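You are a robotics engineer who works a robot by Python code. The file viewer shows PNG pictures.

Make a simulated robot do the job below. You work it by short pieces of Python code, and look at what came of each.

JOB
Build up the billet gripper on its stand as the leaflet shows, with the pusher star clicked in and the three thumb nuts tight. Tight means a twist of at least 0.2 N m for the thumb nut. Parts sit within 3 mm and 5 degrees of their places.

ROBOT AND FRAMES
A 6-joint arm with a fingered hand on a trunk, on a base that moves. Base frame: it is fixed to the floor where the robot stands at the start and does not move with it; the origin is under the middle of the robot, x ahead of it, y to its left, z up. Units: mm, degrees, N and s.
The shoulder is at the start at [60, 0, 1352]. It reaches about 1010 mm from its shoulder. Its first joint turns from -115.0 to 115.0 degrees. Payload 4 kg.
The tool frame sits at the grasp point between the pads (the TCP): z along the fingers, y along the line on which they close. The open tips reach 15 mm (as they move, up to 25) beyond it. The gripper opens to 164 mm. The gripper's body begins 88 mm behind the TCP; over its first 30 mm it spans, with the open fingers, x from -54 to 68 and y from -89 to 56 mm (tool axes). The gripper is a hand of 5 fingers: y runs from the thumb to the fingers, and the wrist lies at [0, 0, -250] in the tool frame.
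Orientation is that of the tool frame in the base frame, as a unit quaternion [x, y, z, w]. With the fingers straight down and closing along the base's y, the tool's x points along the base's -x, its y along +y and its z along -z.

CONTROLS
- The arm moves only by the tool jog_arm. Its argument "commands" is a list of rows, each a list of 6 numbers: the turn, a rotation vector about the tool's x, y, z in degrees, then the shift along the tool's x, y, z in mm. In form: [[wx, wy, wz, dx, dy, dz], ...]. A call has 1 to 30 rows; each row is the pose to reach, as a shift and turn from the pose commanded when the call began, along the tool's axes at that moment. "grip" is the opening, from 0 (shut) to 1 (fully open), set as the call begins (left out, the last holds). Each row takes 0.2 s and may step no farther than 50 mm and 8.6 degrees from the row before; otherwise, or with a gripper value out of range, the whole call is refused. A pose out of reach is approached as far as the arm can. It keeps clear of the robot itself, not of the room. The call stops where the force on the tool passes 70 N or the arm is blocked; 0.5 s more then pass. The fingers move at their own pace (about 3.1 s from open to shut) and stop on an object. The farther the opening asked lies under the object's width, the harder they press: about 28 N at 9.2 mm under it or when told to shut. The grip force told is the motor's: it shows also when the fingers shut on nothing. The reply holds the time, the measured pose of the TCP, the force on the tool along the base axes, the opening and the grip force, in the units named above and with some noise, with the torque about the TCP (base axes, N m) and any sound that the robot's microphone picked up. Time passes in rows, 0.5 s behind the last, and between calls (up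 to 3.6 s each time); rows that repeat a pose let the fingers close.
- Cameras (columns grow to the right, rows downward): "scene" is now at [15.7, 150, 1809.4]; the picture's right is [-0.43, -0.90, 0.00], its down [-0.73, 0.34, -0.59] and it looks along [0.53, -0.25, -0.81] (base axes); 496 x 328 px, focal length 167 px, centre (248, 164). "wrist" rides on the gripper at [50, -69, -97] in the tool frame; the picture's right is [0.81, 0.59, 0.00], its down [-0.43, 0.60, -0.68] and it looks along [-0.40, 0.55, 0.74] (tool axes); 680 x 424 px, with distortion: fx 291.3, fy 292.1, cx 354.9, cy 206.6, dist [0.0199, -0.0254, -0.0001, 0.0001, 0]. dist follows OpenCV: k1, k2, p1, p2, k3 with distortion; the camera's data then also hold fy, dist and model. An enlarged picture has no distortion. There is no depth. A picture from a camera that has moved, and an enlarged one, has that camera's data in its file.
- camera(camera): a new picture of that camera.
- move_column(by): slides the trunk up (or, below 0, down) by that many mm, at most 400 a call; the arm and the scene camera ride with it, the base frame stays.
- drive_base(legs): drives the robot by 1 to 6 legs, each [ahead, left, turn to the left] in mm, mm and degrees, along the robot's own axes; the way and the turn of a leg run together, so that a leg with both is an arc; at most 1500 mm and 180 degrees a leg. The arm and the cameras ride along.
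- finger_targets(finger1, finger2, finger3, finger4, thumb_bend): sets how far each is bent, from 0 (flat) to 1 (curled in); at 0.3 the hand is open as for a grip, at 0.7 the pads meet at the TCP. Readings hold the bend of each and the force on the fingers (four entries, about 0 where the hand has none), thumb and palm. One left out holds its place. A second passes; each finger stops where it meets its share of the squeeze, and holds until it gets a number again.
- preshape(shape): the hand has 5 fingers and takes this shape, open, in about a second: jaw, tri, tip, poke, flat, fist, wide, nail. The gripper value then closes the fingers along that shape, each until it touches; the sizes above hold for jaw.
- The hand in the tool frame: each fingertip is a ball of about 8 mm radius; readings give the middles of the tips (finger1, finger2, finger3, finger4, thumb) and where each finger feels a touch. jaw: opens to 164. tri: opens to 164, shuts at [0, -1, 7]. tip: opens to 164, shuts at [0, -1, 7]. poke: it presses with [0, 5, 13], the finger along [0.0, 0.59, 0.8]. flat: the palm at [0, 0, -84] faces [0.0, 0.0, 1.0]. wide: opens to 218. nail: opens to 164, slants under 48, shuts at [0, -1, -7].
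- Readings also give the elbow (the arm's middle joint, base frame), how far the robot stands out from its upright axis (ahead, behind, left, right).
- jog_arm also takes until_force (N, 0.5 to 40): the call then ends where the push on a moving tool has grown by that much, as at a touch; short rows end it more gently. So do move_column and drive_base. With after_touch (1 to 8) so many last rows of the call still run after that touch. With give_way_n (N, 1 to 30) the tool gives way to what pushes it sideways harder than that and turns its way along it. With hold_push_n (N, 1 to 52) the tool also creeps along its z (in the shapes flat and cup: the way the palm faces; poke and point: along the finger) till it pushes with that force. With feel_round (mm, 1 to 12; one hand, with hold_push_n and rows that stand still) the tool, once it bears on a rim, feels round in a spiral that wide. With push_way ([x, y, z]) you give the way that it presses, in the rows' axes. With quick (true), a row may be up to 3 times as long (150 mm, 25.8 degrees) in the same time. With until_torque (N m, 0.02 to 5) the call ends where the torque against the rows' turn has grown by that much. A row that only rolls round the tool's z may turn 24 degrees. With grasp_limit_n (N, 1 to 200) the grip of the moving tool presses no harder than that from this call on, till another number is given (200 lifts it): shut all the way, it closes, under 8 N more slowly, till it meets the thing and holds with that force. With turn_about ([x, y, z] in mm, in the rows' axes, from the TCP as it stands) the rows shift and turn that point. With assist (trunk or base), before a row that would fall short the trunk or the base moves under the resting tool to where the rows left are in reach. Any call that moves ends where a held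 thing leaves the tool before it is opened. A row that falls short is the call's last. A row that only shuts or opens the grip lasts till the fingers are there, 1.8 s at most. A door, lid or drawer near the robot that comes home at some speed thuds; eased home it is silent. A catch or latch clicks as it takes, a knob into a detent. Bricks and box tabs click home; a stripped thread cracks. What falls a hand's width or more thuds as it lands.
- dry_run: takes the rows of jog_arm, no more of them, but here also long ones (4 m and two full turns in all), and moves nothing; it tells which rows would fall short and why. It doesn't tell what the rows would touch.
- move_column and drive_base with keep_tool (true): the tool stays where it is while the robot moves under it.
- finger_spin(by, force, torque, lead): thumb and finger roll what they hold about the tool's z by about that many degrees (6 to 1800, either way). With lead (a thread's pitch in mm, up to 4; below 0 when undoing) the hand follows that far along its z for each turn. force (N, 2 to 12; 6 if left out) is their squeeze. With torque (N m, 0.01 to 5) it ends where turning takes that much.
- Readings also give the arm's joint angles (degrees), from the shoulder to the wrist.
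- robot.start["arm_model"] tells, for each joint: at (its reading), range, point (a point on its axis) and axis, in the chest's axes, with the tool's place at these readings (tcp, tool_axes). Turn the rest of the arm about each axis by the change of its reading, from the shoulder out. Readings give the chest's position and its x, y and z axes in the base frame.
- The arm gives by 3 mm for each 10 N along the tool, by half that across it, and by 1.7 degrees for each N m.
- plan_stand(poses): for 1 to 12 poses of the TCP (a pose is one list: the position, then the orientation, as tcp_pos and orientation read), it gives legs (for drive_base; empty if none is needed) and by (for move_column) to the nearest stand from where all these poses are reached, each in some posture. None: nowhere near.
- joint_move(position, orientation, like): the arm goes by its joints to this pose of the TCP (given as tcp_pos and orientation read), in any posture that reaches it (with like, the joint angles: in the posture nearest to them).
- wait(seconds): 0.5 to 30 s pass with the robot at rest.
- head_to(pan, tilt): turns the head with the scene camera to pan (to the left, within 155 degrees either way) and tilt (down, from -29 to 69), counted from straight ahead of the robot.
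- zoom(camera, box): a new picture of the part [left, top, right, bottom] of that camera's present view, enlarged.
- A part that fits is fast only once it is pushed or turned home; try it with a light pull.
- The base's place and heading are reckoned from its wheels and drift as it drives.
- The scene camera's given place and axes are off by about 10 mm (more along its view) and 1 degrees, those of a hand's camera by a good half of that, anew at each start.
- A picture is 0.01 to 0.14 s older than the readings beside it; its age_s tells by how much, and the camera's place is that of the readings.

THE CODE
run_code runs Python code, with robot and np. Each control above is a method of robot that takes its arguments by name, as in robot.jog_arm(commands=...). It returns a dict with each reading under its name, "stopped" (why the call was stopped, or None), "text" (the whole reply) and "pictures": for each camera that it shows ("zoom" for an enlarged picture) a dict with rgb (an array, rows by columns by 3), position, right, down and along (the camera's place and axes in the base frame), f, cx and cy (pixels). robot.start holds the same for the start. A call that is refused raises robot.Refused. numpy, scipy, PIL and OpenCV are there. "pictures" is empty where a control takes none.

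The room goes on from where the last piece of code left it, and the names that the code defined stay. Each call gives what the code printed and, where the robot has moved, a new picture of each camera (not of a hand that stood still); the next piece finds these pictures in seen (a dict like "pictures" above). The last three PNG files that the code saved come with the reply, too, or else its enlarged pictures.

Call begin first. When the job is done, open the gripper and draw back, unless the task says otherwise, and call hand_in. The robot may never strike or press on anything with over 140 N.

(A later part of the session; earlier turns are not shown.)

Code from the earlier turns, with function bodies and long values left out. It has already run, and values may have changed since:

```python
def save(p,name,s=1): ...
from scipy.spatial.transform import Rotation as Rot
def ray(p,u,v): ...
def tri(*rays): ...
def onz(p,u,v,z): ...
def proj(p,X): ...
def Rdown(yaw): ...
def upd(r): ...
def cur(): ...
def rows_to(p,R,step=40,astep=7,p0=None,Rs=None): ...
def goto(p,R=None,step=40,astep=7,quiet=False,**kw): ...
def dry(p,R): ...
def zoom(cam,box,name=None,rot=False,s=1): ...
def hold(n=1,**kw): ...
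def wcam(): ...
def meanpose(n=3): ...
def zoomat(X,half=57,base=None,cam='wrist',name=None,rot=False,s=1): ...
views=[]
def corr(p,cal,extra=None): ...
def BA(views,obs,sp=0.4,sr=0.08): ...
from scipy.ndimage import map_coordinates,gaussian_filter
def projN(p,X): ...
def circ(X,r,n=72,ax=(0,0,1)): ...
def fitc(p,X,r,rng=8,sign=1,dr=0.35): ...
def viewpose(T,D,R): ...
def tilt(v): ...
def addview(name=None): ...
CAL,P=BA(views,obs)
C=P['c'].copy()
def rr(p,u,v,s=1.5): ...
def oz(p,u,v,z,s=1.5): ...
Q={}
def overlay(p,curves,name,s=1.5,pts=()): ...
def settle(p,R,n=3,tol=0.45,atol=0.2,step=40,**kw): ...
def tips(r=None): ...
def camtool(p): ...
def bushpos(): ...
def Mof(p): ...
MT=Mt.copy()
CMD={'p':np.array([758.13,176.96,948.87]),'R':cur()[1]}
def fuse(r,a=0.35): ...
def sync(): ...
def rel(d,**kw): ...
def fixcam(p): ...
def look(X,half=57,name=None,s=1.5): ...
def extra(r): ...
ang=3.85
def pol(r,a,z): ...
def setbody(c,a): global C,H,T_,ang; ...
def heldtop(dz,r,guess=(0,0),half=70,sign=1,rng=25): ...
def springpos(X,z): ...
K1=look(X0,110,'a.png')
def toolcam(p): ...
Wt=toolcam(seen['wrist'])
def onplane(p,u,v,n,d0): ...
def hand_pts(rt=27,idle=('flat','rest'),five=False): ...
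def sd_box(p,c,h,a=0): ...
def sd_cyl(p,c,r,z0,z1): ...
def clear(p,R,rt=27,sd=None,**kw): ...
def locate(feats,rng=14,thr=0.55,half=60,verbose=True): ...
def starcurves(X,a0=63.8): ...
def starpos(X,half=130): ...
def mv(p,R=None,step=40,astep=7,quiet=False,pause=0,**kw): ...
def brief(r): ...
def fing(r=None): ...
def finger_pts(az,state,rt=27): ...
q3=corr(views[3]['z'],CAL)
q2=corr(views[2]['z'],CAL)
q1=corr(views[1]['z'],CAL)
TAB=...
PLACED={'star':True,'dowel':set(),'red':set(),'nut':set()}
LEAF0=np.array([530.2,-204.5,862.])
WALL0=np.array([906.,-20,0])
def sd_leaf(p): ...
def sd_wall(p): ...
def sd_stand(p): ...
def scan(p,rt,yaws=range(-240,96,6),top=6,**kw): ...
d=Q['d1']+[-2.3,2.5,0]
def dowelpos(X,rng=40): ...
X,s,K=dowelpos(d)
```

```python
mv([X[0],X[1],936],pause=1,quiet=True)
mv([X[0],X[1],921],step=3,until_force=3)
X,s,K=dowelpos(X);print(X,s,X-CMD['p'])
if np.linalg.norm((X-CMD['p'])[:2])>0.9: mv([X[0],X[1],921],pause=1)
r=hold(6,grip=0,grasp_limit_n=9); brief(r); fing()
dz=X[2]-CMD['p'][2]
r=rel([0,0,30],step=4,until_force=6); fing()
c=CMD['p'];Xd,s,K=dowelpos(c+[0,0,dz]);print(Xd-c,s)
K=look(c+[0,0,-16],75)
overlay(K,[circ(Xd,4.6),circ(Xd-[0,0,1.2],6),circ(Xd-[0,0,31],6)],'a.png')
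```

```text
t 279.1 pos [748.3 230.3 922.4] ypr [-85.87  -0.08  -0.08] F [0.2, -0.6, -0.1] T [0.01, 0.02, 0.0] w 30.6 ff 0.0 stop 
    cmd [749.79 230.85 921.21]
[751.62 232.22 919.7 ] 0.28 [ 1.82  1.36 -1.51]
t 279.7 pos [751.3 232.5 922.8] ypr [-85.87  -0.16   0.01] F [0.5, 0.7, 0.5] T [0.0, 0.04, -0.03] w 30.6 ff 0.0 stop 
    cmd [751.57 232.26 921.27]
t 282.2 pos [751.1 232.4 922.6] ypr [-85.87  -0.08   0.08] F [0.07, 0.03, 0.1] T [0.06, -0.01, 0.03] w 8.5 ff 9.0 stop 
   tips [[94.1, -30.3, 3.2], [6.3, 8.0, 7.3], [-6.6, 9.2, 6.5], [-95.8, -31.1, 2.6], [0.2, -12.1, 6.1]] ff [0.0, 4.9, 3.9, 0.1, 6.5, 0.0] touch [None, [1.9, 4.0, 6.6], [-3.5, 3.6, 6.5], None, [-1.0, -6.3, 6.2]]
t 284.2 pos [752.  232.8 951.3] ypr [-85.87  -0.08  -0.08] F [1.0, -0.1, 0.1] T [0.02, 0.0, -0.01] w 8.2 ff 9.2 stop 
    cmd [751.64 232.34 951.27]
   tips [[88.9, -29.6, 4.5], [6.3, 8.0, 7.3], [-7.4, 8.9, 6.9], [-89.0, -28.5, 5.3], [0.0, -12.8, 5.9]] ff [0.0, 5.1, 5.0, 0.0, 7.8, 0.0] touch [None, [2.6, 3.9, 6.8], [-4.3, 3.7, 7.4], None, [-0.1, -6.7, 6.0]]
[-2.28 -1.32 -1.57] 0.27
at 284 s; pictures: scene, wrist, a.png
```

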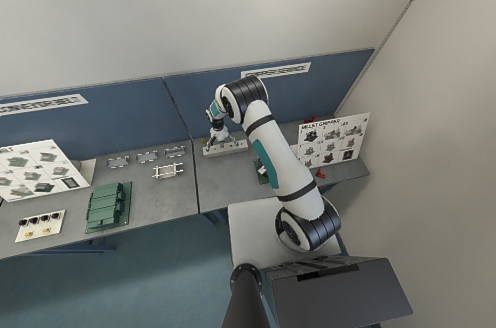

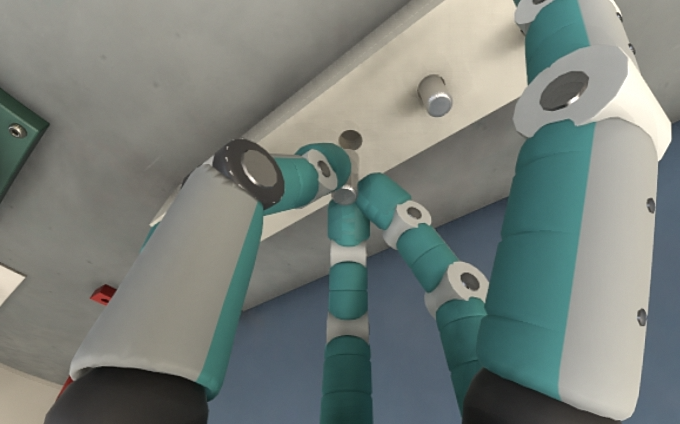

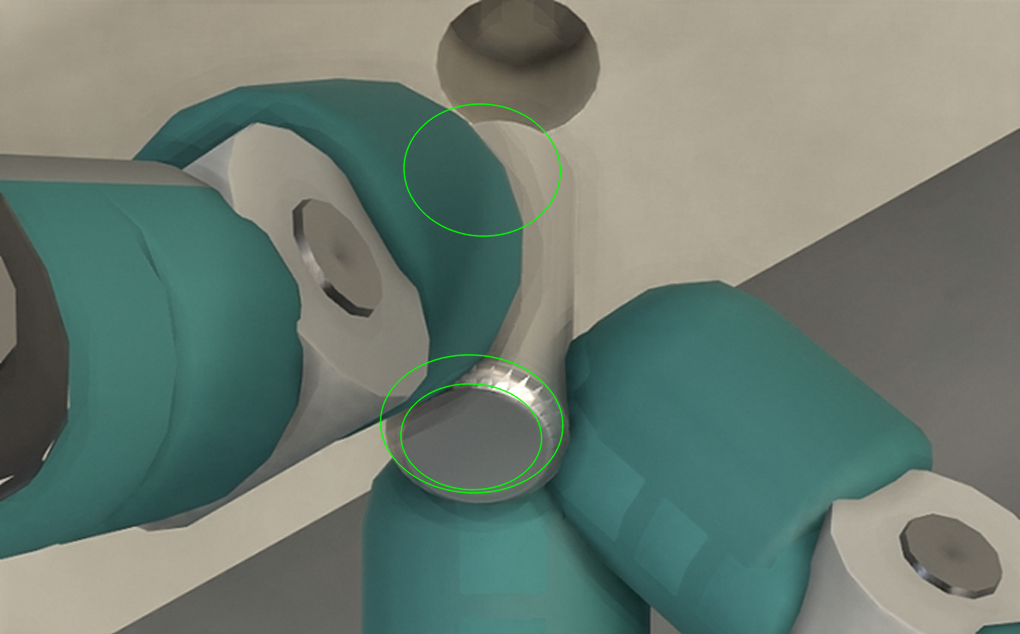

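```python
top=oz(K,476,445,Xd[2]); Rc=cur()[1]
top_t=Rc.inv().apply(top-CMD['p']); bot_t=top_t+0.75*MT[:,0]+[0,0,30]; print(top_t,bot_t)
def tool2base(t): return CMD['p']+cur()[1].apply(t)
def dowel_overlay(name,extra_=[],half=75,dzc=-22):
    K=look(CMD['p']+[0,0,dzc],half);a=tool2base(top_t);b=tool2base(bot_t)
    overlay(K,[circ(a,4.6),circ(b+[0,0,1.2],6)]+extra_,name);return K
rel([0,0,90],step=25,quiet=True)
k='A';Rk=Rdown(4)
p=H[k]-Rk.apply(bot_t)
mv([p[0],p[1],1045],Rk,step=25)
mv([p[0],p[1],1017],Rk,step=7,pause=1)
t=locate([(H['A'],6.3,1),(H['B'],6.3,1),(H['C'],6.3,1)]);print(t)
K=look(H[k],60);uv,s=fitc(K,H[k],6.3,35);Xh=onz(K,*uv,H[k][2]);print(Xh-H[k],s)
K=dowel_overlay('a.png',[circ(Xh,6.3)],dzc=-30)
```

```text
[-1.27 -1.71  1.57] [-0.66 -1.27 31.57]
t 288.6 pos [ 626.   -34.  1046.6] ypr [3.55 0.12 0.11] F [0.3, -0.3, 0.0] T [0.0, -0.01, 0.02] w 8.1 ff 8.9 stop 
    cmd [ 628.56  -35.31 1045.24]
t 289.8 pos [ 627.1  -36.6 1017.9] ypr [ 3.55  0.11 -0.  ] F [-0.5, 0.2, 0.3] T [0.04, -0.04, -0.02] w 8.1 ff 9.5 stop 
    cmd [ 628.73  -35.7  1017.13]
    [629.76 -36.76 964.4 ] 0.8 [ 1.02 -0.81  0.  ]
    [536.17   9.2  964.4 ] 0.03 [-2.11  0.67  0.  ]
None
[ 1.02 -0.81  0.  ] 0.8037723352515024
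at 290 s; pictures: scene, wrist, a.png
```

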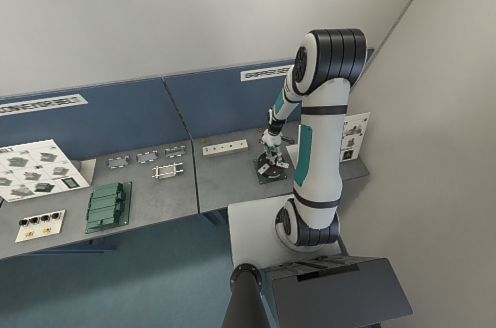

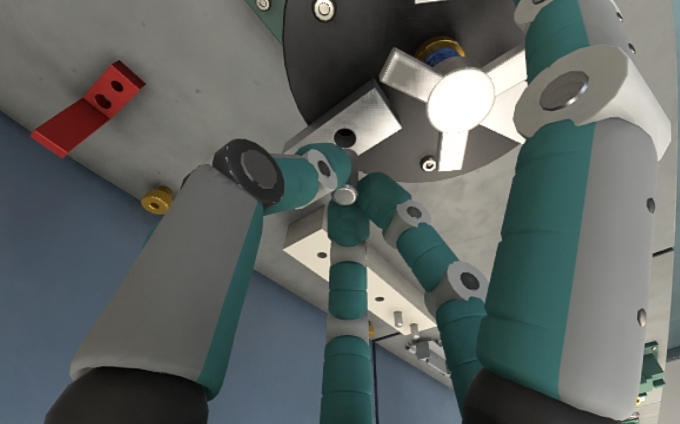

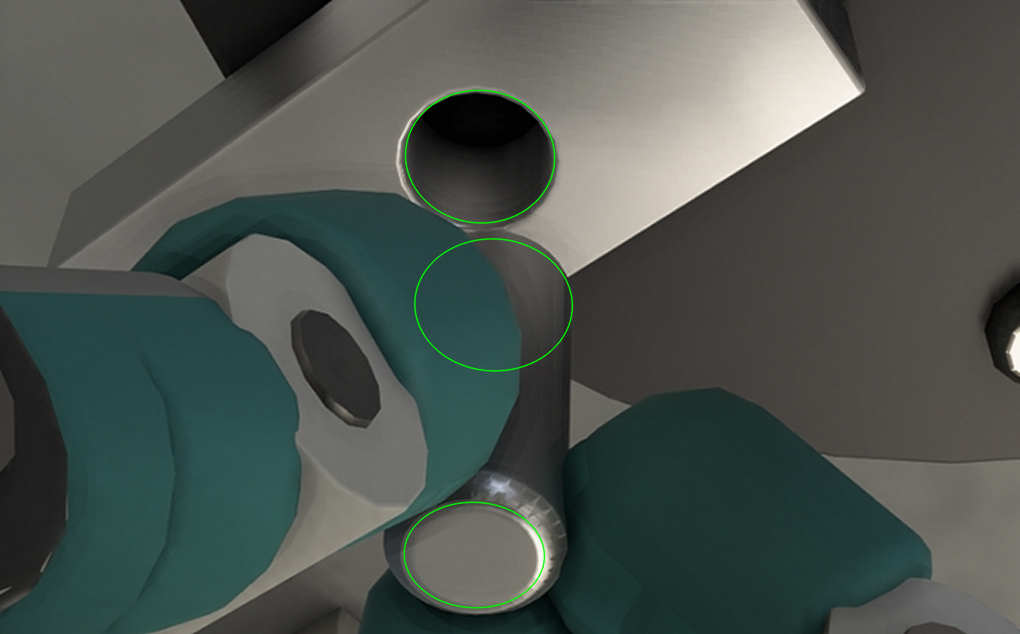

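```python
camdir=np.array([0.587,-0.81,0])
bot_t=bot_t+0.4*camdir
p=Xh-cur()[1].apply(bot_t)
mv([p[0],p[1],1001],Rk,step=4,pause=1)
K=dowel_overlay('a.png',[circ(Xh,6.3)],dzc=-25)
r=mv([p[0],p[1],981],Rk,step=1,until_force=3.5); fing()
K=dowel_overlay('b.png',[circ(Xh,6.3)],dzc=-15)
```

```text
t 291.1 pos [629.5 -36.2 999.6] ypr [ 4.01  0.11 -0.  ] F [-0.5, 0.1, 0.0] T [-0.01, -0.04, 0.01] w 8.8 ff 9.2 stop 
    cmd [ 630.2   -36.03 1000.79]
t 295.8 pos [630.2 -36.8 982.6] ypr [ 4.01  0.11 -0.  ] F [0.6, -0.1, 0.0] T [-0.01, 0.01, -0.05] w 7.7 ff 8.9 stop stopped in row 20: the force on the tool changed by as much as was ask
    cmd [630.31 -36.   982.6 ]
   tips [[88.9, -29.6, 4.5], [6.0, 8.1, 6.9], [-7.0, 8.5, 6.1], [-89.0, -28.5, 5.3], [0.2, -12.1, 5.8]] ff [0.0, 5.0, 5.5, 0.1, 9.1, 0.1] touch [None, [2.2, 4.1, 7.7], [-4.5, 4.1, 6.1], None, [-0.8, -7.2, 6.2]]
at 296 s; pictures: scene, wrist, a.png, b.png
```

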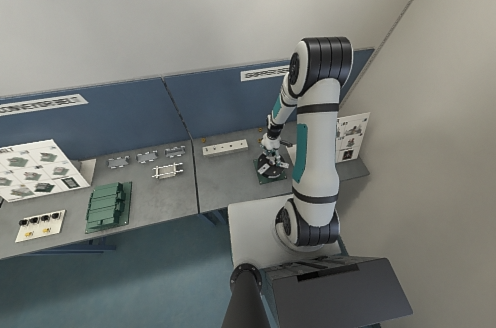

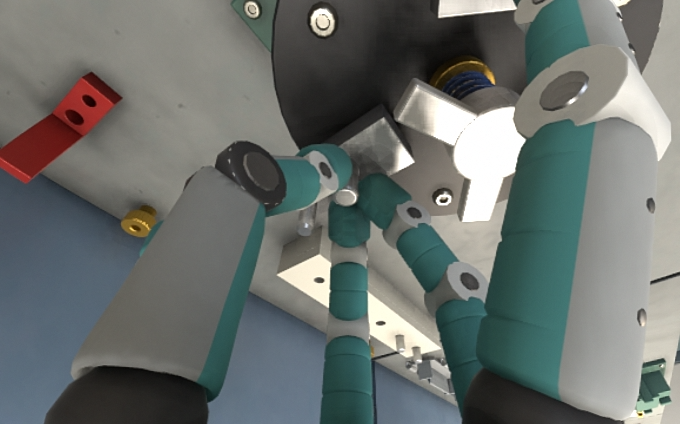

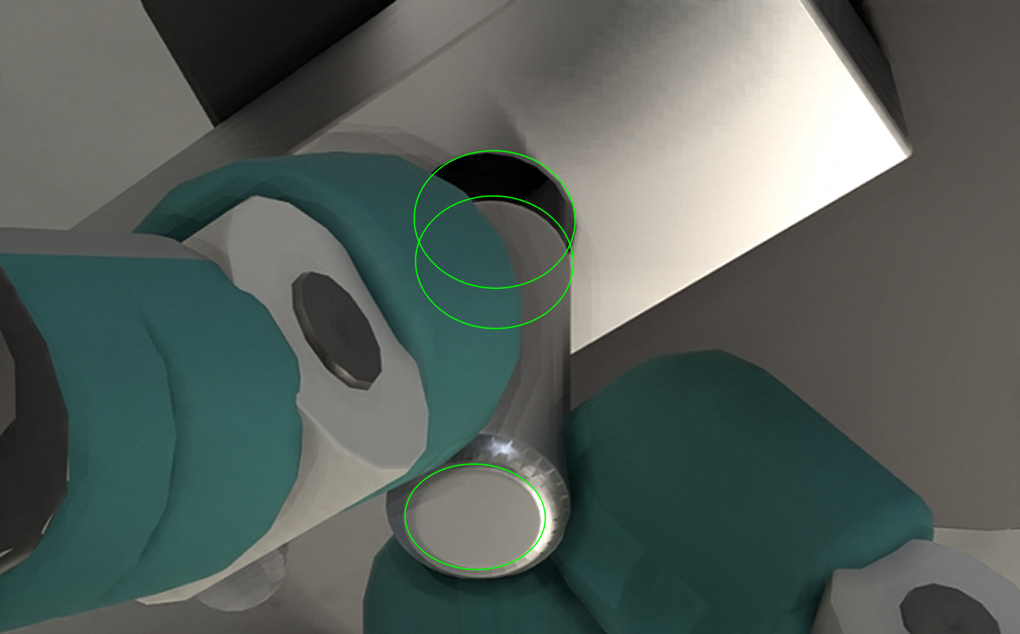

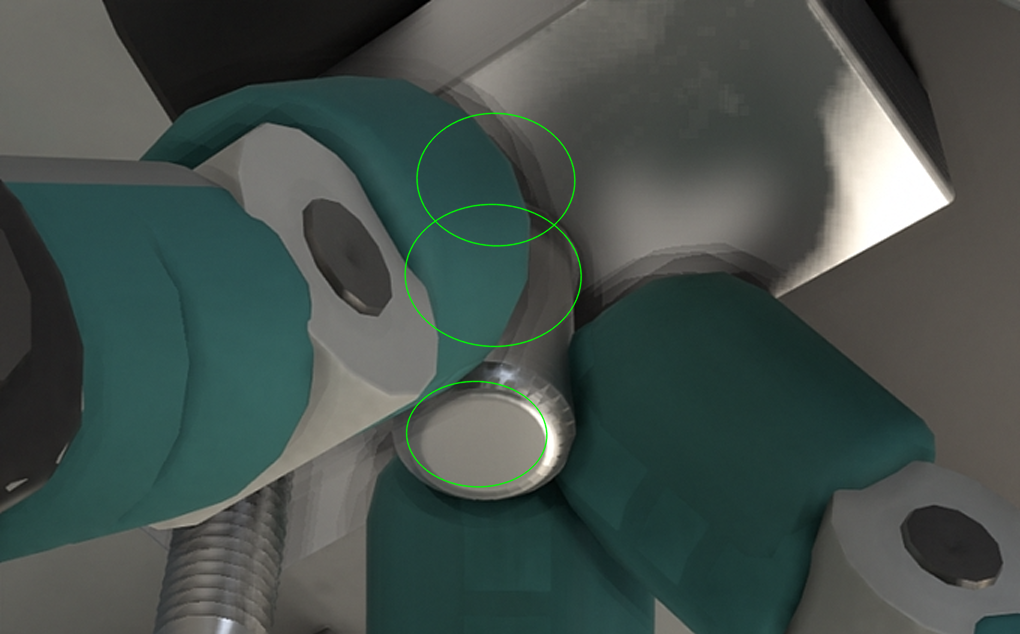

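```python
def release_up(w=19,up=30):
    r=hold(4,grip=w/164); brief(r)
    r=rel([0,0,up],step=4,until_force=4,quiet=True)
release_up()
hold(2,grip=30/164)
rel([0,0,15],pause=1,quiet=True)
K=look(Xh+[0,0,8],70); overlay(K,[circ(Xh,6.3),circ(Xh+[0,0,16],4.6)],'a.png')
PLACED['dowel'].add('A')
rel([0,0,25],quiet=True)
def dowelpos(X,rng=40):
    K=look(X,60)
    im=K['rgb'].astype(float)
    g=gaussian_filter(np.log(im.mean(2)+15),1.0)
    gy,gx=np.gradient(g)
    cs=[circ(X,4.7),circ(X-[0,0,1.2],6)]
    pts=[];nrm=[]
    for c_ in cs:
        uv=projN(K,c_);tn=np.roll(uv,-1,0)-np.roll(uv,1,0);n=np.c_[tn[:,1],-tn[:,0]];n/=np.linalg.norm(n,axis=1)[:,None]
        pts.append(uv);nrm.append(n)
    pts=np.vstack(pts);nrm=np.vstack(nrm);inner=projN(K,np.vstack([circ(X,3.8,24),circ(X,2,12)]))
    def sc(s):
        P_=(pts+s).T[::-1]-0.5
        d=np.abs(map_coordinates(gx,P_,order=1,mode='nearest')*nrm[:,0]+map_coordinates(gy,P_,order=1,mode='nearest')*nrm[:,1])
        return np.mean(np.tanh(d*25))-2*np.std(map_coordinates(g,(inner+s).T[::-1]-0.5,order=1,mode='nearest'))
    best=max((sc(np.array([i,j])),i,j) for i in range(-rng,rng+1,1) for j in range(-rng,rng+1,1))
    uv=projN(K,X)[0]+best[1:]
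    return onz(K,*uv,X[2]),round(best[0],2),K
def approach_dowel(d):
    mv([d[0]-40,d[1]-30,1050],Rdown(-86),quiet=True)
    mv([d[0],d[1],1000],Rdown(-86),quiet=True)
    mv([d[0],d[1],943],Rdown(-86),step=15,pause=1)
    X,s,K=dowelpos(d,50);print(X,s,X-CMD['p'])
    overlay(K,[circ(X,4.6),circ(X-[0,0,1.2],6),circ([*X[:2],898.3],6)],'b.png')
    return X
d=Q['d2']+[-3,0.5,0];d[2]=919.7
X=approach_dowel(d)
```

```text
t 297.6 pos [630.2 -36.7 982.4] ypr [ 4.01  0.11 -0.  ] F [-0.1, -0.13, 0.49] T [-0.02, -0.02, -0.02] w 18.8 ff 0.0 stop 
t 307.3 pos [747.4 281.7 943.7] ypr [-86.19   0.08   0.08] F [-0.7, -0.8, 0.1] T [0.01, 0.01, -0.01] w 29.2 ff 0.0 stop 
    cmd [747.13 281.42 943.11]
[748.99 281.74 919.7 ] 0.6 [  1.86   0.32 -23.4 ]
at 307 s; pictures: scene, wrist, a.png, b.png
```

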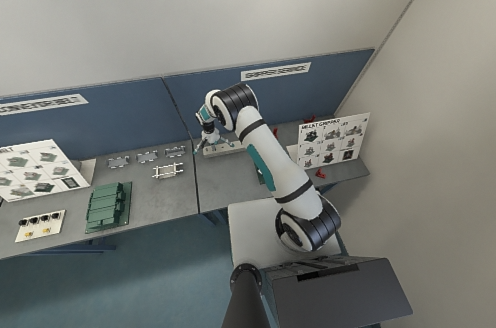

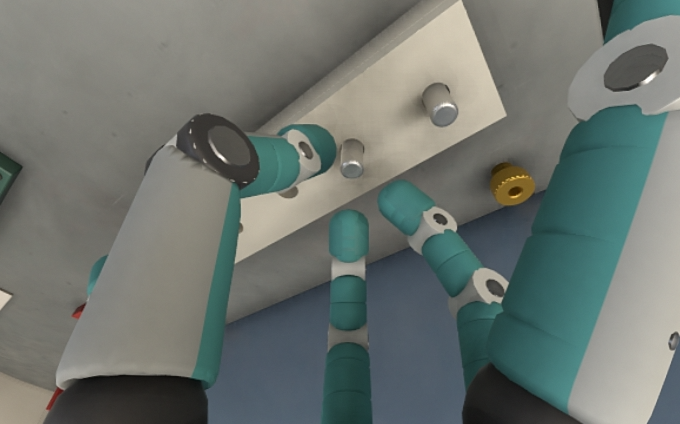

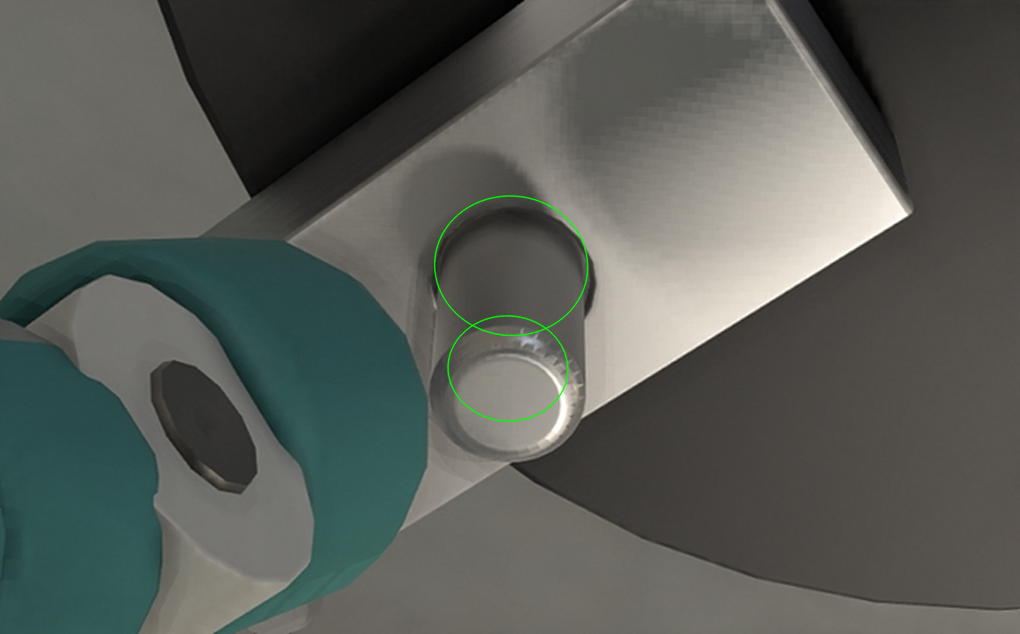

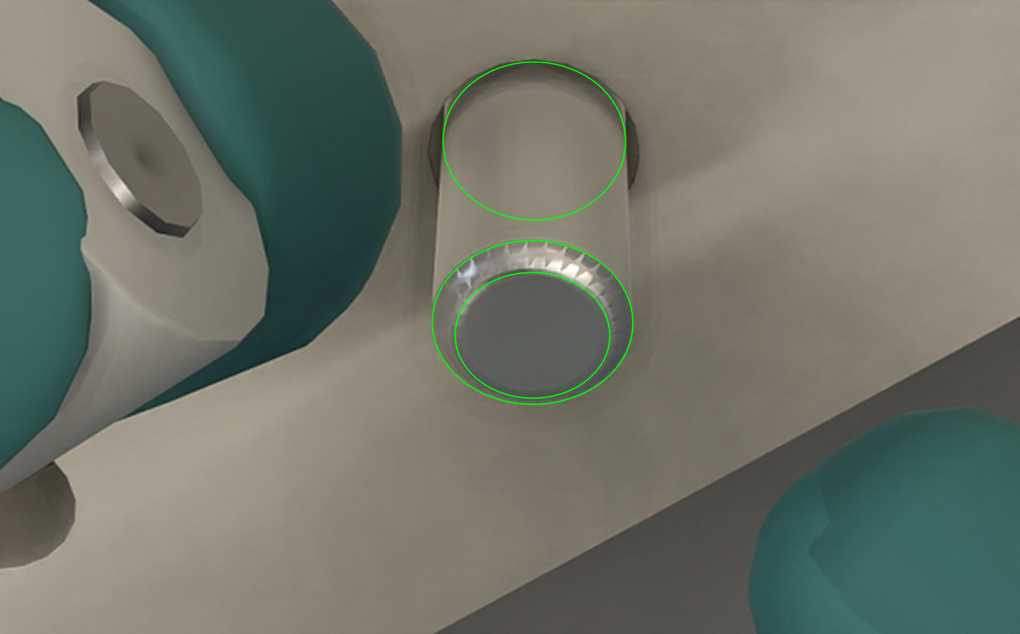

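```python
def pick_dowel(X):
    mv([X[0],X[1],921],step=3,until_force=3)
    r=hold(6,grip=0,grasp_limit_n=9); brief(r); fing()
    dz=X[2]-CMD['p'][2]
    r=rel([0,0,30],step=4,until_force=6,quiet=True)
    return dz
def over_hole(k,yaw,dz):
    global top_t,bot_t
    rel([0,0,90],step=25,quiet=True)
    Rk=Rdown(yaw)
    p=H[k]-Rk.apply([0,-1.2,0])
    mv([p[0],p[1],1045],Rk,step=25,quiet=True)
    mv([p[0],p[1],1018],Rk,step=7,pause=1)
    c=CMD['p'];Xd,s,K=dowelpos(c+Rk.apply([0,-1.2,0])+[0,0,dz],36)
    top_t=cur()[1].inv().apply(Xd-c);bot_t=top_t+[0,0,31.5];print(top_t,s)
    K=look(H[k],60);uv,s=fitc(K,H[k],6.3,35);Xh=onz(K,*uv,H[k][2]);print(Xh-H[k],s)
    K=dowel_overlay('a.png',[circ(Xh,6.3)],dzc=-30)
    return Xh,Rk,K
dz=pick_dowel(X)
Xh,Rk,K=over_hole('B',-56,dz)
```

```text
t 309.2 pos [748.7 281.5 920.7] ypr [-86.19   0.08   0.08] F [-0.8, -0.4, 1.4] T [-0.05, 0.01, 0.02] w 29.2 ff 0.0 stop 
    cmd [748.95 281.7  920.96]
t 311.8 pos [748.7 281.6 920.8] ypr [-86.03   0.01   0.16] F [0.11, 0.03, 0.07] T [-0.01, -0.01, -0.01] w 5.7 ff 6.1 stop 
   tips [[90.6, -29.3, 4.5], [7.2, 10.6, 8.7], [-7.8, 10.1, 7.3], [-89.8, -28.9, 4.5], [0.0, -11.8, 7.6]] ff [0.0, 4.7, 3.5, 0.0, 6.5, 0.0] touch [None, [3.1, 4.8, 7.2], [-2.7, 4.8, 7.3], None, [0.3, -5.2, 7.2]]
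t 319.7 pos [ 542.6    9.  1019.6] ypr [-55.95   0.09   0.31] F [-0.7, -0.2, -1.2] T [-0.01, 0.0, 0.01] w 5.7 ff 5.9 stop 
    cmd [ 537.98    9.74 1018.24]
[-0.13 -0.51  1.25] 0.68
[-2.32 -0.33  0.  ] 0.14582239640755465
at 320 s; pictures: scene, wrist, a.png
```

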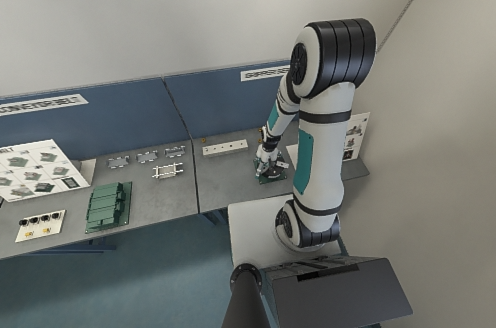

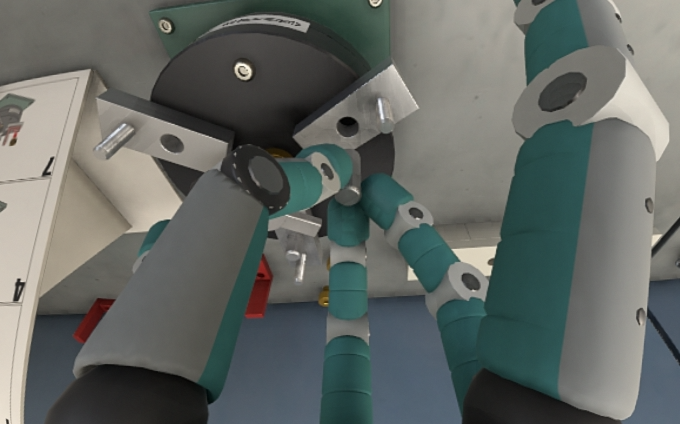

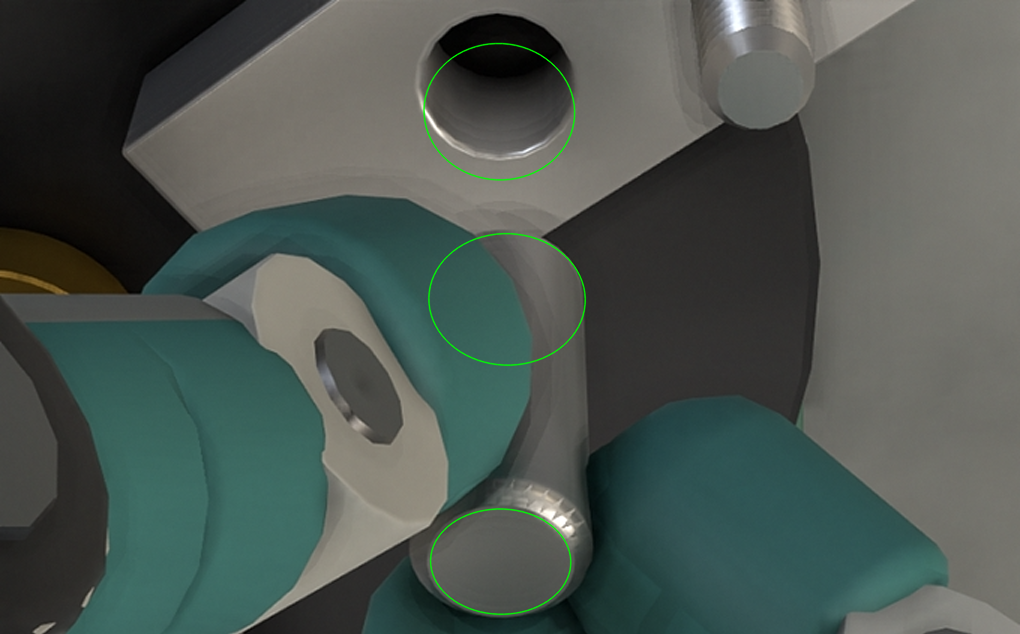

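```python
CMD['p']=0.3*CMD['p']+0.7*cur()[0]
def holepos(k,rng=45):
    K=look(H[k],75);uv,s=fitc(K,H[k],6.3,rng);return onz(K,*uv,H[k][2]),round(s,2)
Xh,s=holepos('B');print(Xh-H['B'],s)
t=locate([(H['B'],6.3,1),(H['C'],6.3,1)],rng=20);print(t)
bot_t=bot_t+0.2*camdir
p=Xh-cur()[1].apply(bot_t)
mv([p[0],p[1],1012],Rk,step=4,pause=1)
Xh,s=holepos('B');print(Xh-H['B'],s,'err',Xh-tool2base(bot_t))
p=Xh-cur()[1].apply(bot_t)
mv([p[0],p[1],1001],Rk,step=4,pause=1)
K=dowel_overlay('a.png',[circ(Xh,6.3)],dzc=-25)
```

```text
[-1.05 -0.85  0.  ] 0.92
    [536.17   9.2  964.4 ] 0.91 [-1.15 -0.87  0.  ]
    [543.17 -94.84 964.4 ] 0.77 [-1.1  -0.53  0.  ]
(array([-0.85, -0.89, -0.5 ]), [0.0, 0.0])
t 320.6 pos [ 536.4    8.  1011.6] ypr [-55.95   0.15   0.21] F [-0.5, 0.5, -0.1] T [0.0, -0.02, -0.01] w 5.7 ff 6.9 stop 
    cmd [ 535.83    8.47 1011.94]
[-0.87 -0.49  0.  ] 0.66 err [  0.11   0.51 -14.79]
t 321.8 pos [ 536.7    8.7 1000. ] ypr [-55.95   0.09   0.31] F [-0.4, 0.4, -0.4] T [0.01, 0.01, -0.02] w 6.4 ff 8.9 stop 
    cmd [ 536.05    8.94 1000.85]
at 322 s; pictures: scene, wrist, a.png
```

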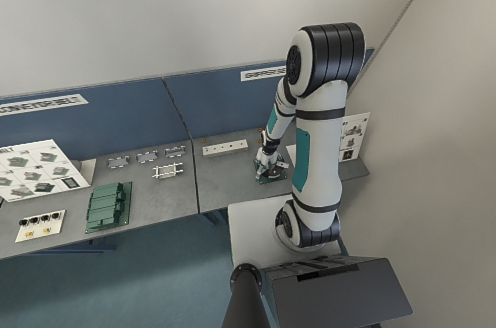

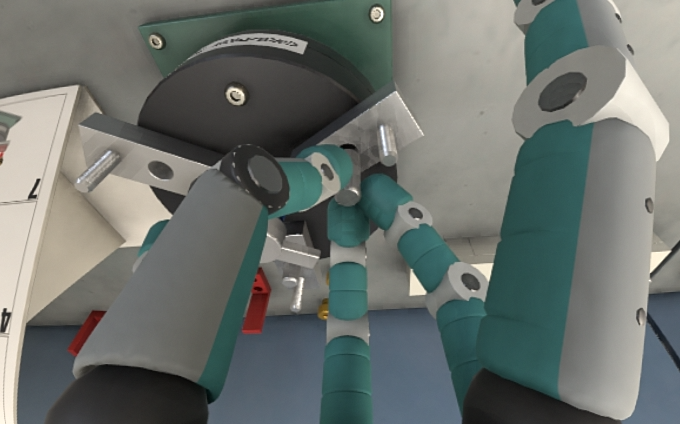

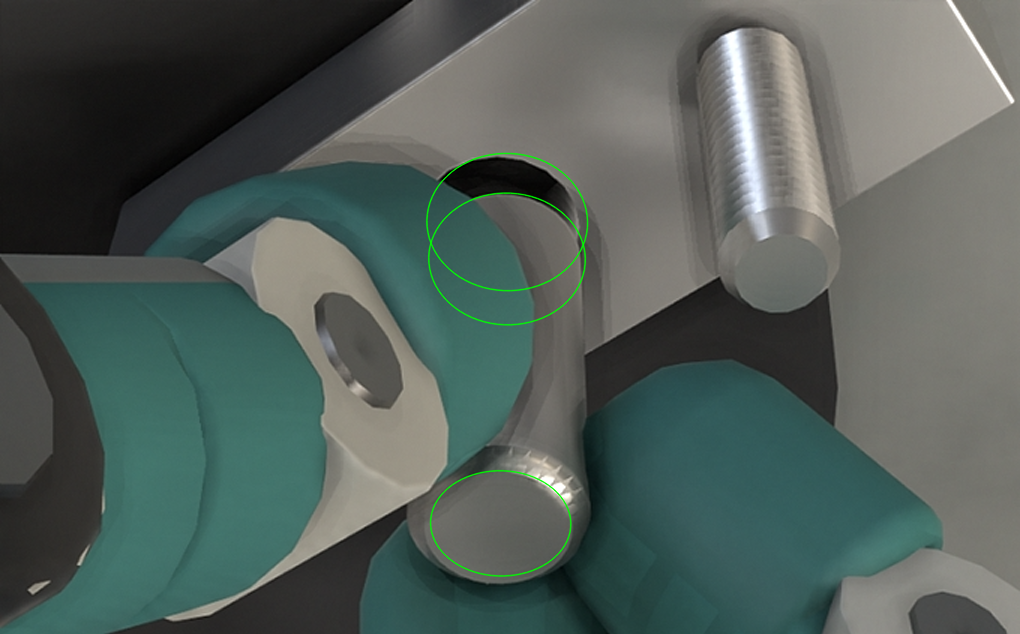

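```python
def mv(p,R=None,step=40,astep=7,quiet=False,pause=0,**kw):
    import re
    if R is None: R=CMD['R']
    p=np.array(p,float)
    while True:
        rows=rows_to(p,R,step,astep,CMD['p'],CMD['R'])
        part=rows[:30-pause]; part=part+[part[-1]]*pause
        p0,R0_=CMD['p'].copy(),CMD['R']
        r=upd(robot.jog_arm(commands=part,**kw))
        l=np.array(part[-1])
        CMD['p']=p0+R0_.apply(l[3:]); CMD['R']=R0_*Rot.from_rotvec(l[:3],degrees=True)
        m=re.search(r'stopped in row (\d+)',r['stopped'] or '')
        if 'hold_push_n' in kw or 'give_way_n' in kw: sync()
        elif r['stopped']:
            d=CMD['p']-p0;L=np.linalg.norm(d)
            if m and L>1e-3 and "row's line" in r['stopped']:
                k=min(int(m.group(1)),len(rows));st_=np.linalg.norm(rows[0][3:])
                s=np.clip((cur()[0]-p0)@d/L,(k-1)*st_-1.0,k*st_)
                CMD['p']=p0+d/L*s; CMD['R']=R0_*Rot.from_rotvec(l[:3]*s/L,degrees=True)
            else: sync()
        elif np.linalg.norm(r['force'])<3.5:
            err=np.linalg.norm(cur()[0]-CMD['p'])
            a=np.clip(0.2+np.linalg.norm(l[3:])/250+np.linalg.norm(l[:3])/120,0.2,0.75)
            fuse(r,a if err<6 else 1)
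        if len(rows)<=30-pause or r['stopped']: break
    if not quiet or r['stopped'] or 'heard' in r['text']: brief(r); print('    cmd',CMD['p'])
    return r
r=rel([0,0,-20.5],step=1,until_force=3.5); fing()
K=dowel_overlay('a.png',[circ(Xh,6.3)],dzc=-15)
if CMD['p'][2]<985:
    release_up(); hold(2,grip=30/164); rel([0,0,15],pause=1,quiet=True)
    K=look(Xh+[0,0,8],70); overlay(K,[circ(Xh,6.3),circ(Xh+[0,0,18],4.6)],'a.png')
    PLACED['dowel'].add('B'); rel([0,0,25],quiet=True)
    d=Q['d3']+[-1.5,0.5,0];d[2]=919.7
    X=approach_dowel(d)
```

```text
t 326.4 pos [536.2   9.1 982.4] ypr [-55.95   0.09   0.31] F [0.9, -0.4, 0.9] T [-0.02, 0.0, 0.01] w 6.7 ff 8.2 stop stopped in row 21: the force on the tool changed by as much as was ask
    cmd [536.05   8.94 982.33]
   tips [[89.0, -28.3, 6.7], [5.5, 9.2, 7.0], [-7.4, 8.9, 6.6], [-89.8, -28.9, 4.5], [-0.2, -10.5, 5.8]] ff [0.1, 7.1, 5.1, 0.0, 9.3, 0.0] touch [None, [3.0, 5.0, 7.4], [-4.0, 5.1, 7.2], None, [0.4, -6.2, 6.1]]
t 328.1 pos [536.    9.2 982.2] ypr [-55.95   0.09   0.31] F [0.23, -0.27, 0.37] T [0.0, -0.01, 0.0] w 18.7 ff 0.1 stop 
t 337.0 pos [746.7 332.  943.8] ypr [-86.44   0.01   0.16] F [0.2, 0.2, 0.5] T [0.02, -0.01, 0.03] w 28.7 ff 0.0 stop 
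    cmd [745.8  331.72 943.34]
[743.92 331.04 919.7 ] 0.63 [ -1.87  -0.69 -23.64]
at 337 s; pictures: scene, wrist, a.png, b.png
```

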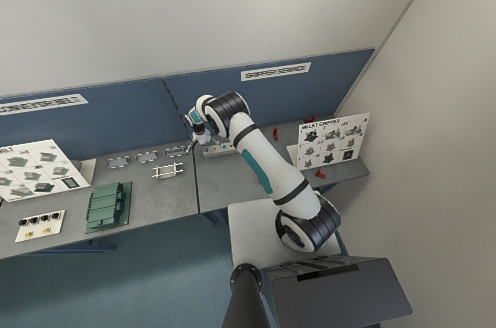

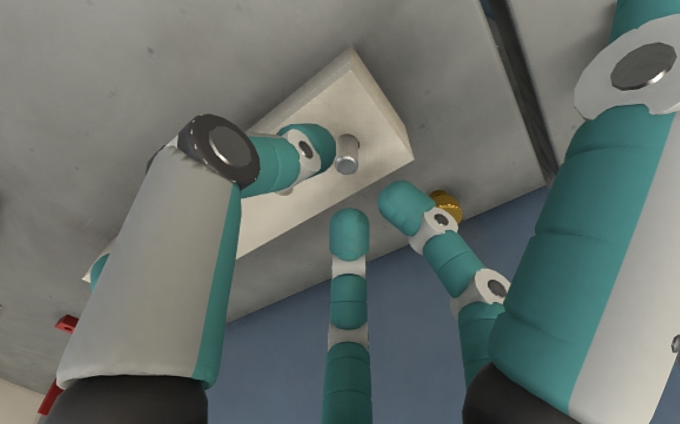

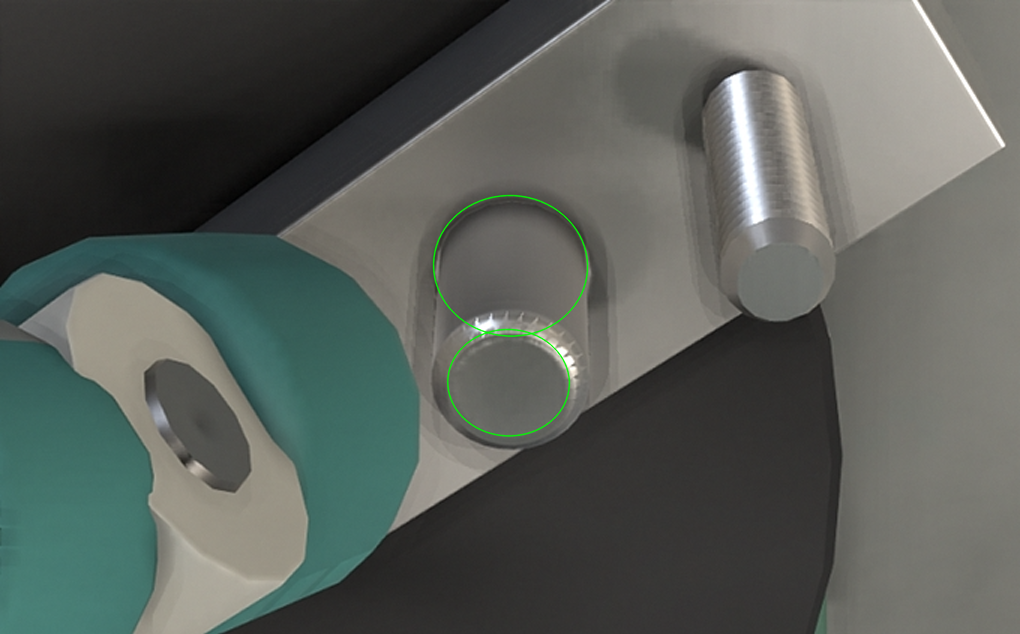

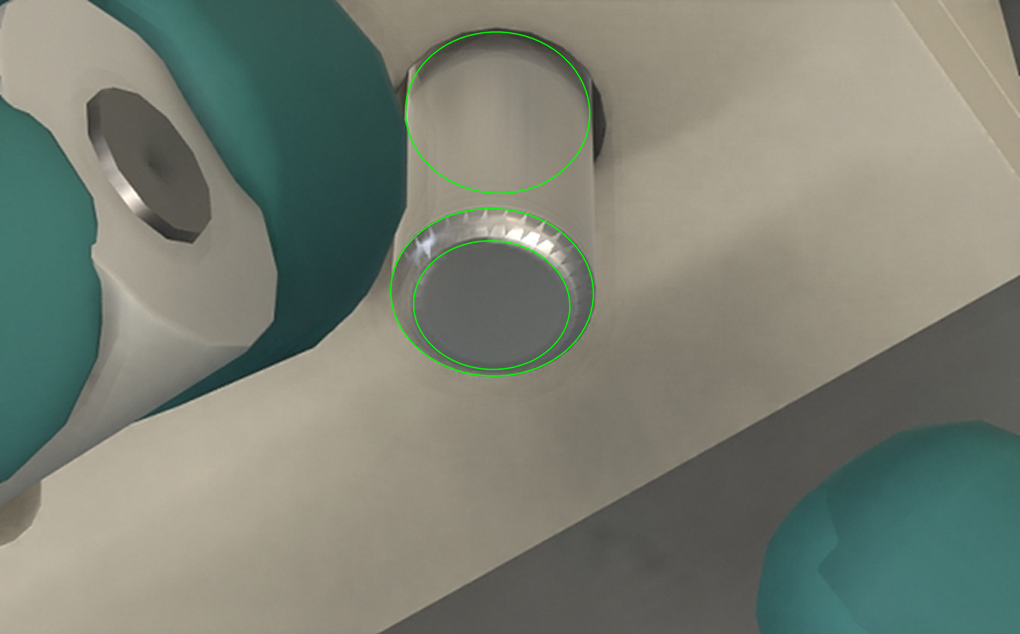

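```python
print([clear([*H['C'][:2],z],Rdown(-116),18,sd=sd_leaf) for z in (984,1020,1045)])
def over_hole(k,yaw,dz):
    global top_t,bot_t
    rel([0,0,90],step=25,quiet=True)
    Rk=Rdown(yaw)
    p=H[k]-Rk.apply([0,-1.2,0])
    mv([p[0],p[1],1045],Rk,step=25,quiet=True)
    mv([p[0],p[1],1018],Rk,step=7,pause=1)
    c=CMD['p'];Xd,s,K=dowelpos(c+Rk.apply([0,-1.2,0])+[0,0,dz],36)
    top_t=cur()[1].inv().apply(Xd-c);bot_t=top_t+[0,0,32];print(top_t,s)
    Xh,s=holepos(k);print(Xh-H[k],s)
    K=dowel_overlay('a.png',[circ(Xh,6.3)],dzc=-30)
    return Xh,Rk,K
dz=pick_dowel(X)
Xh,Rk,K=over_hole('C',-116,dz)
```

```text
[(61.6, 'f3'), (73.5, 'f3'), (82.9, 'f3')]
t 339.1 pos [743.9 332.  921. ] ypr [-86.44   0.01   0.16] F [-0.6, 0.1, 0.1] T [0.01, 0.0, 0.01] w 28.7 ff 0.1 stop 
    cmd [743.92 331.32 921.  ]
t 341.4 pos [744.  332.  921.1] ypr [-86.44   0.01   0.16] F [0.08, 0.04, -0.04] T [0.01, -0.02, 0.01] w 7.2 ff 6.4 stop 
   tips [[93.1, -30.2, 2.6], [8.3, 9.6, 7.1], [-7.3, 9.0, 6.5], [-95.1, -30.6, 3.4], [0.0, -10.8, 5.6]] ff [0.0, 3.5, 4.3, 0.0, 6.0, 0.0] touch [None, [3.2, 6.4, 5.4], [-2.8, 5.4, 7.8], None, [0.0, -5.7, 7.4]]
t 350.2 pos [ 543.9  -93.6 1016.1] ypr [-116.15   -0.33    0.34] F [-0.1, 0.2, -0.3] T [-0.04, 0.01, -0.03] w 7.5 ff 6.3 stop 
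    cmd [ 544.14  -94.8  1017.39]
[-0.96  1.52  1.3 ] 0.67
[ 1.49 -1.17  0.  ] 0.71
at 350 s; pictures: scene, wrist, a.png
```

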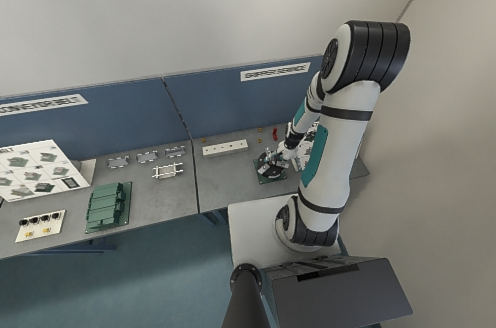

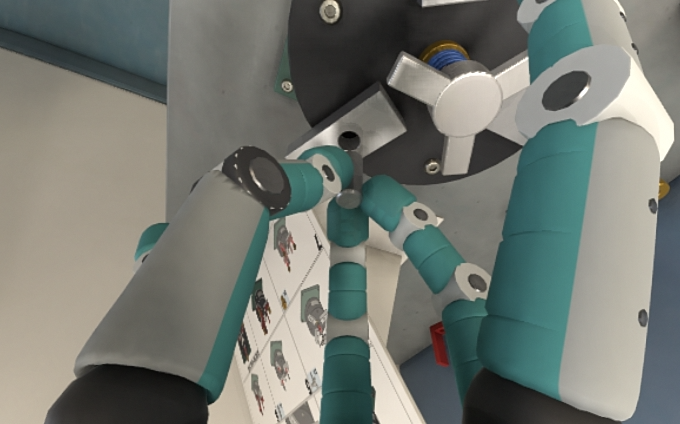

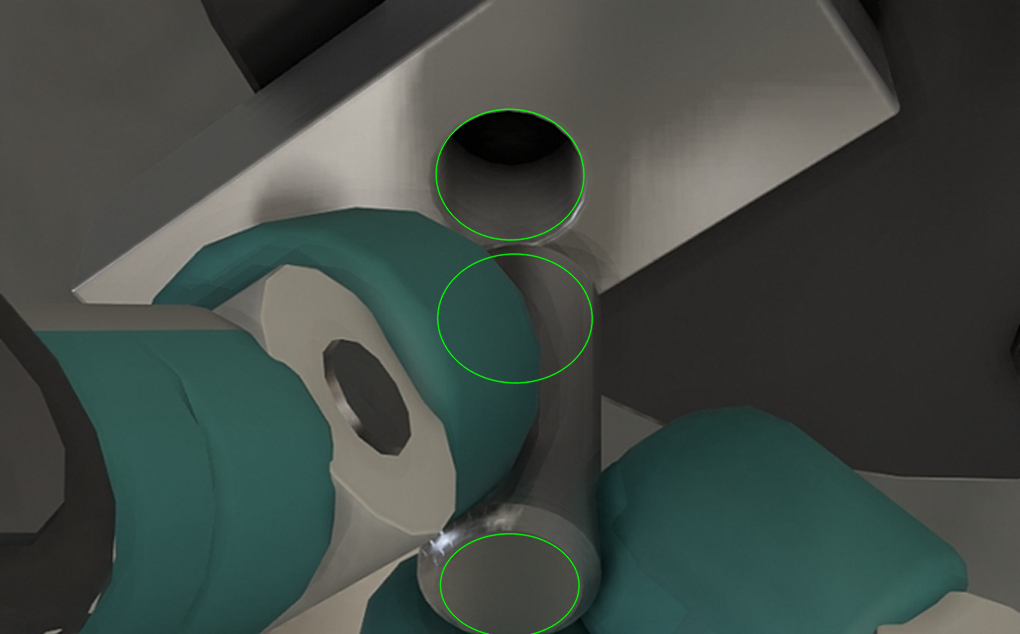

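```python
bot_t=bot_t+0.6*MT[:,0]+0.7*camdir
p=Xh-cur()[1].apply(bot_t)
mv([p[0],p[1],1013],Rk,step=4,pause=1)
Xh,s=holepos('C');print(Xh-H['C'],s,'err',Xh-tool2base(bot_t))
if s>0.55: p=Xh-cur()[1].apply(bot_t)
mv([p[0],p[1],1001],Rk,step=4,pause=1)
K=dowel_overlay('a.png',[circ(Xh,6.3)],dzc=-25)
r=rel([0,0,-20.5],step=1,until_force=3.5); fing()
K=dowel_overlay('b.png',[circ(Xh,6.3)],dzc=-15)
```

```text
t 351.5 pos [ 543.3  -94.1 1011.1] ypr [-116.15   -0.08   -0.35] F [-0.2, 0.3, -0.8] T [0.0, -0.01, 0.01] w 8.4 ff 6.1 stop 
    cmd [ 543.32  -95.25 1012.58]
[ 1.   -0.79  0.  ] 0.64 err [ -0.34   0.45 -14.89]
t 352.6 pos [541.9 -93.2 999.4] ypr [-116.15   -0.07    0.32] F [-0.3, 0.0, 0.1] T [0.02, 0.03, 0.02] w 8.4 ff 5.9 stop 
    cmd [ 542.71  -94.4  1000.6 ]
t 354.7 pos [543.1 -94.7 995.5] ypr [-116.15   -0.07    0.32] F [-0.1, -0.3, 1.4] T [-0.01, -0.04, 0.03] w 7.1 ff 8.1 stop stopped in row 8: the force on the tool changed by as much as was aske
    cmd [542.71 -94.4  994.77]
   tips [[89.7, -29.1, 5.2], [8.2, 9.1, 6.6], [-7.2, 10.3, 6.5], [-93.8, -29.8, 4.1], [0.0, -9.7, 5.2]] ff [0.0, 4.1, 5.6, 0.0, 7.2, 0.0] touch [None, [2.0, 5.4, 5.4], [-3.5, 5.8, 7.2], None, [-0.6, -5.4, 6.6]]
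at 355 s; pictures: scene, wrist, a.png, b.png
```

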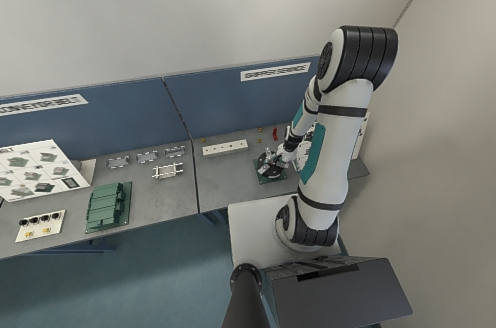

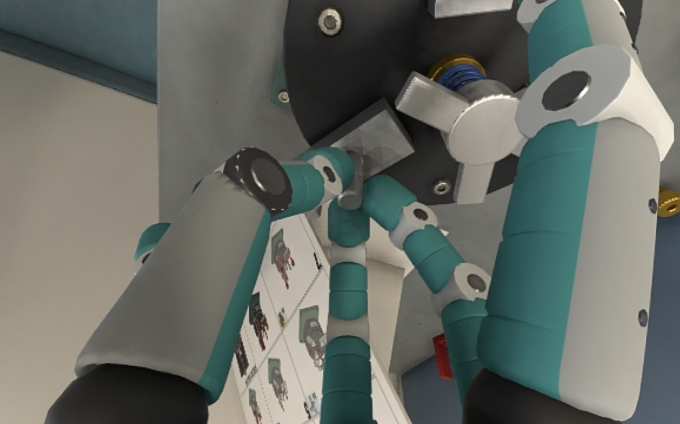

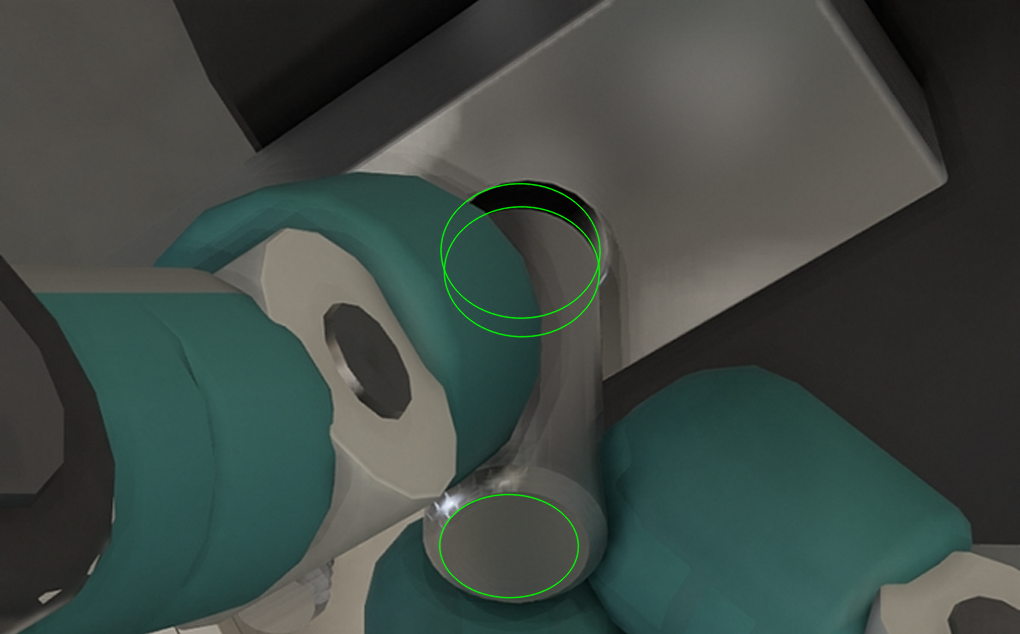

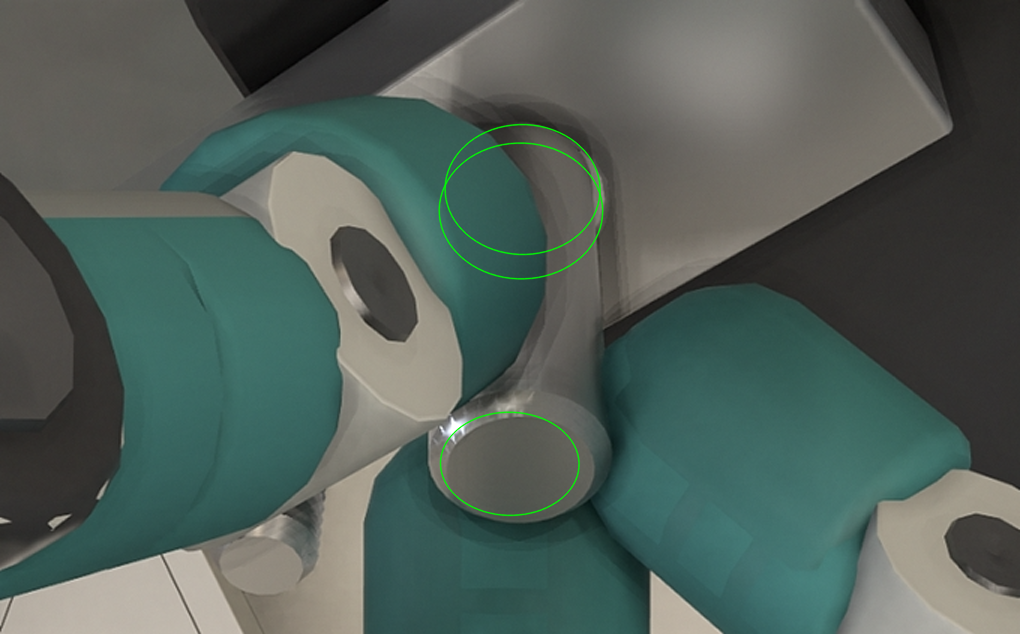

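```python
cd=cur()[1].apply(camdir);rt_=cur()[1].apply(MT[:,0])
rel([0,0,3],pause=1,quiet=True)
rel(-cd*1.3,pause=1)
K=look(CMD['p']+[0,0,-25],57,'a.png')
r=rel([0,0,-17.5],step=1,until_force=3.5); fing()
K=look(CMD['p']+[0,0,-15],57,'b.png')
```

```text
t 355.8 pos [543.  -96.1 998. ] ypr [-116.15   -0.07    0.32] F [0.2, 0.1, -0.8] T [-0.01, -0.01, -0.01] w 7.3 ff 6.4 stop 
    cmd [543.07 -95.53 998.22]
t 359.7 pos [544.  -96.1 980. ] ypr [-116.15   -0.07    0.32] F [0.3, 1.1, 3.7] T [0.02, 0.01, -0.01] w 7.4 ff 7.2 stop 
    cmd [543.07 -95.53 980.72]
   tips [[87.7, -28.9, 5.9], [8.5, 10.3, 6.0], [-7.8, 10.4, 6.7], [-93.8, -29.8, 4.1], [0.3, -10.5, 6.6]] ff [0.0, 4.3, 4.7, 0.1, 6.8, 0.0] touch [None, [3.8, 6.1, 5.9], [-3.1, 5.7, 7.4], None, [-0.5, -5.4, 7.3]]
at 360 s; pictures: scene, wrist, a.png, b.png
```

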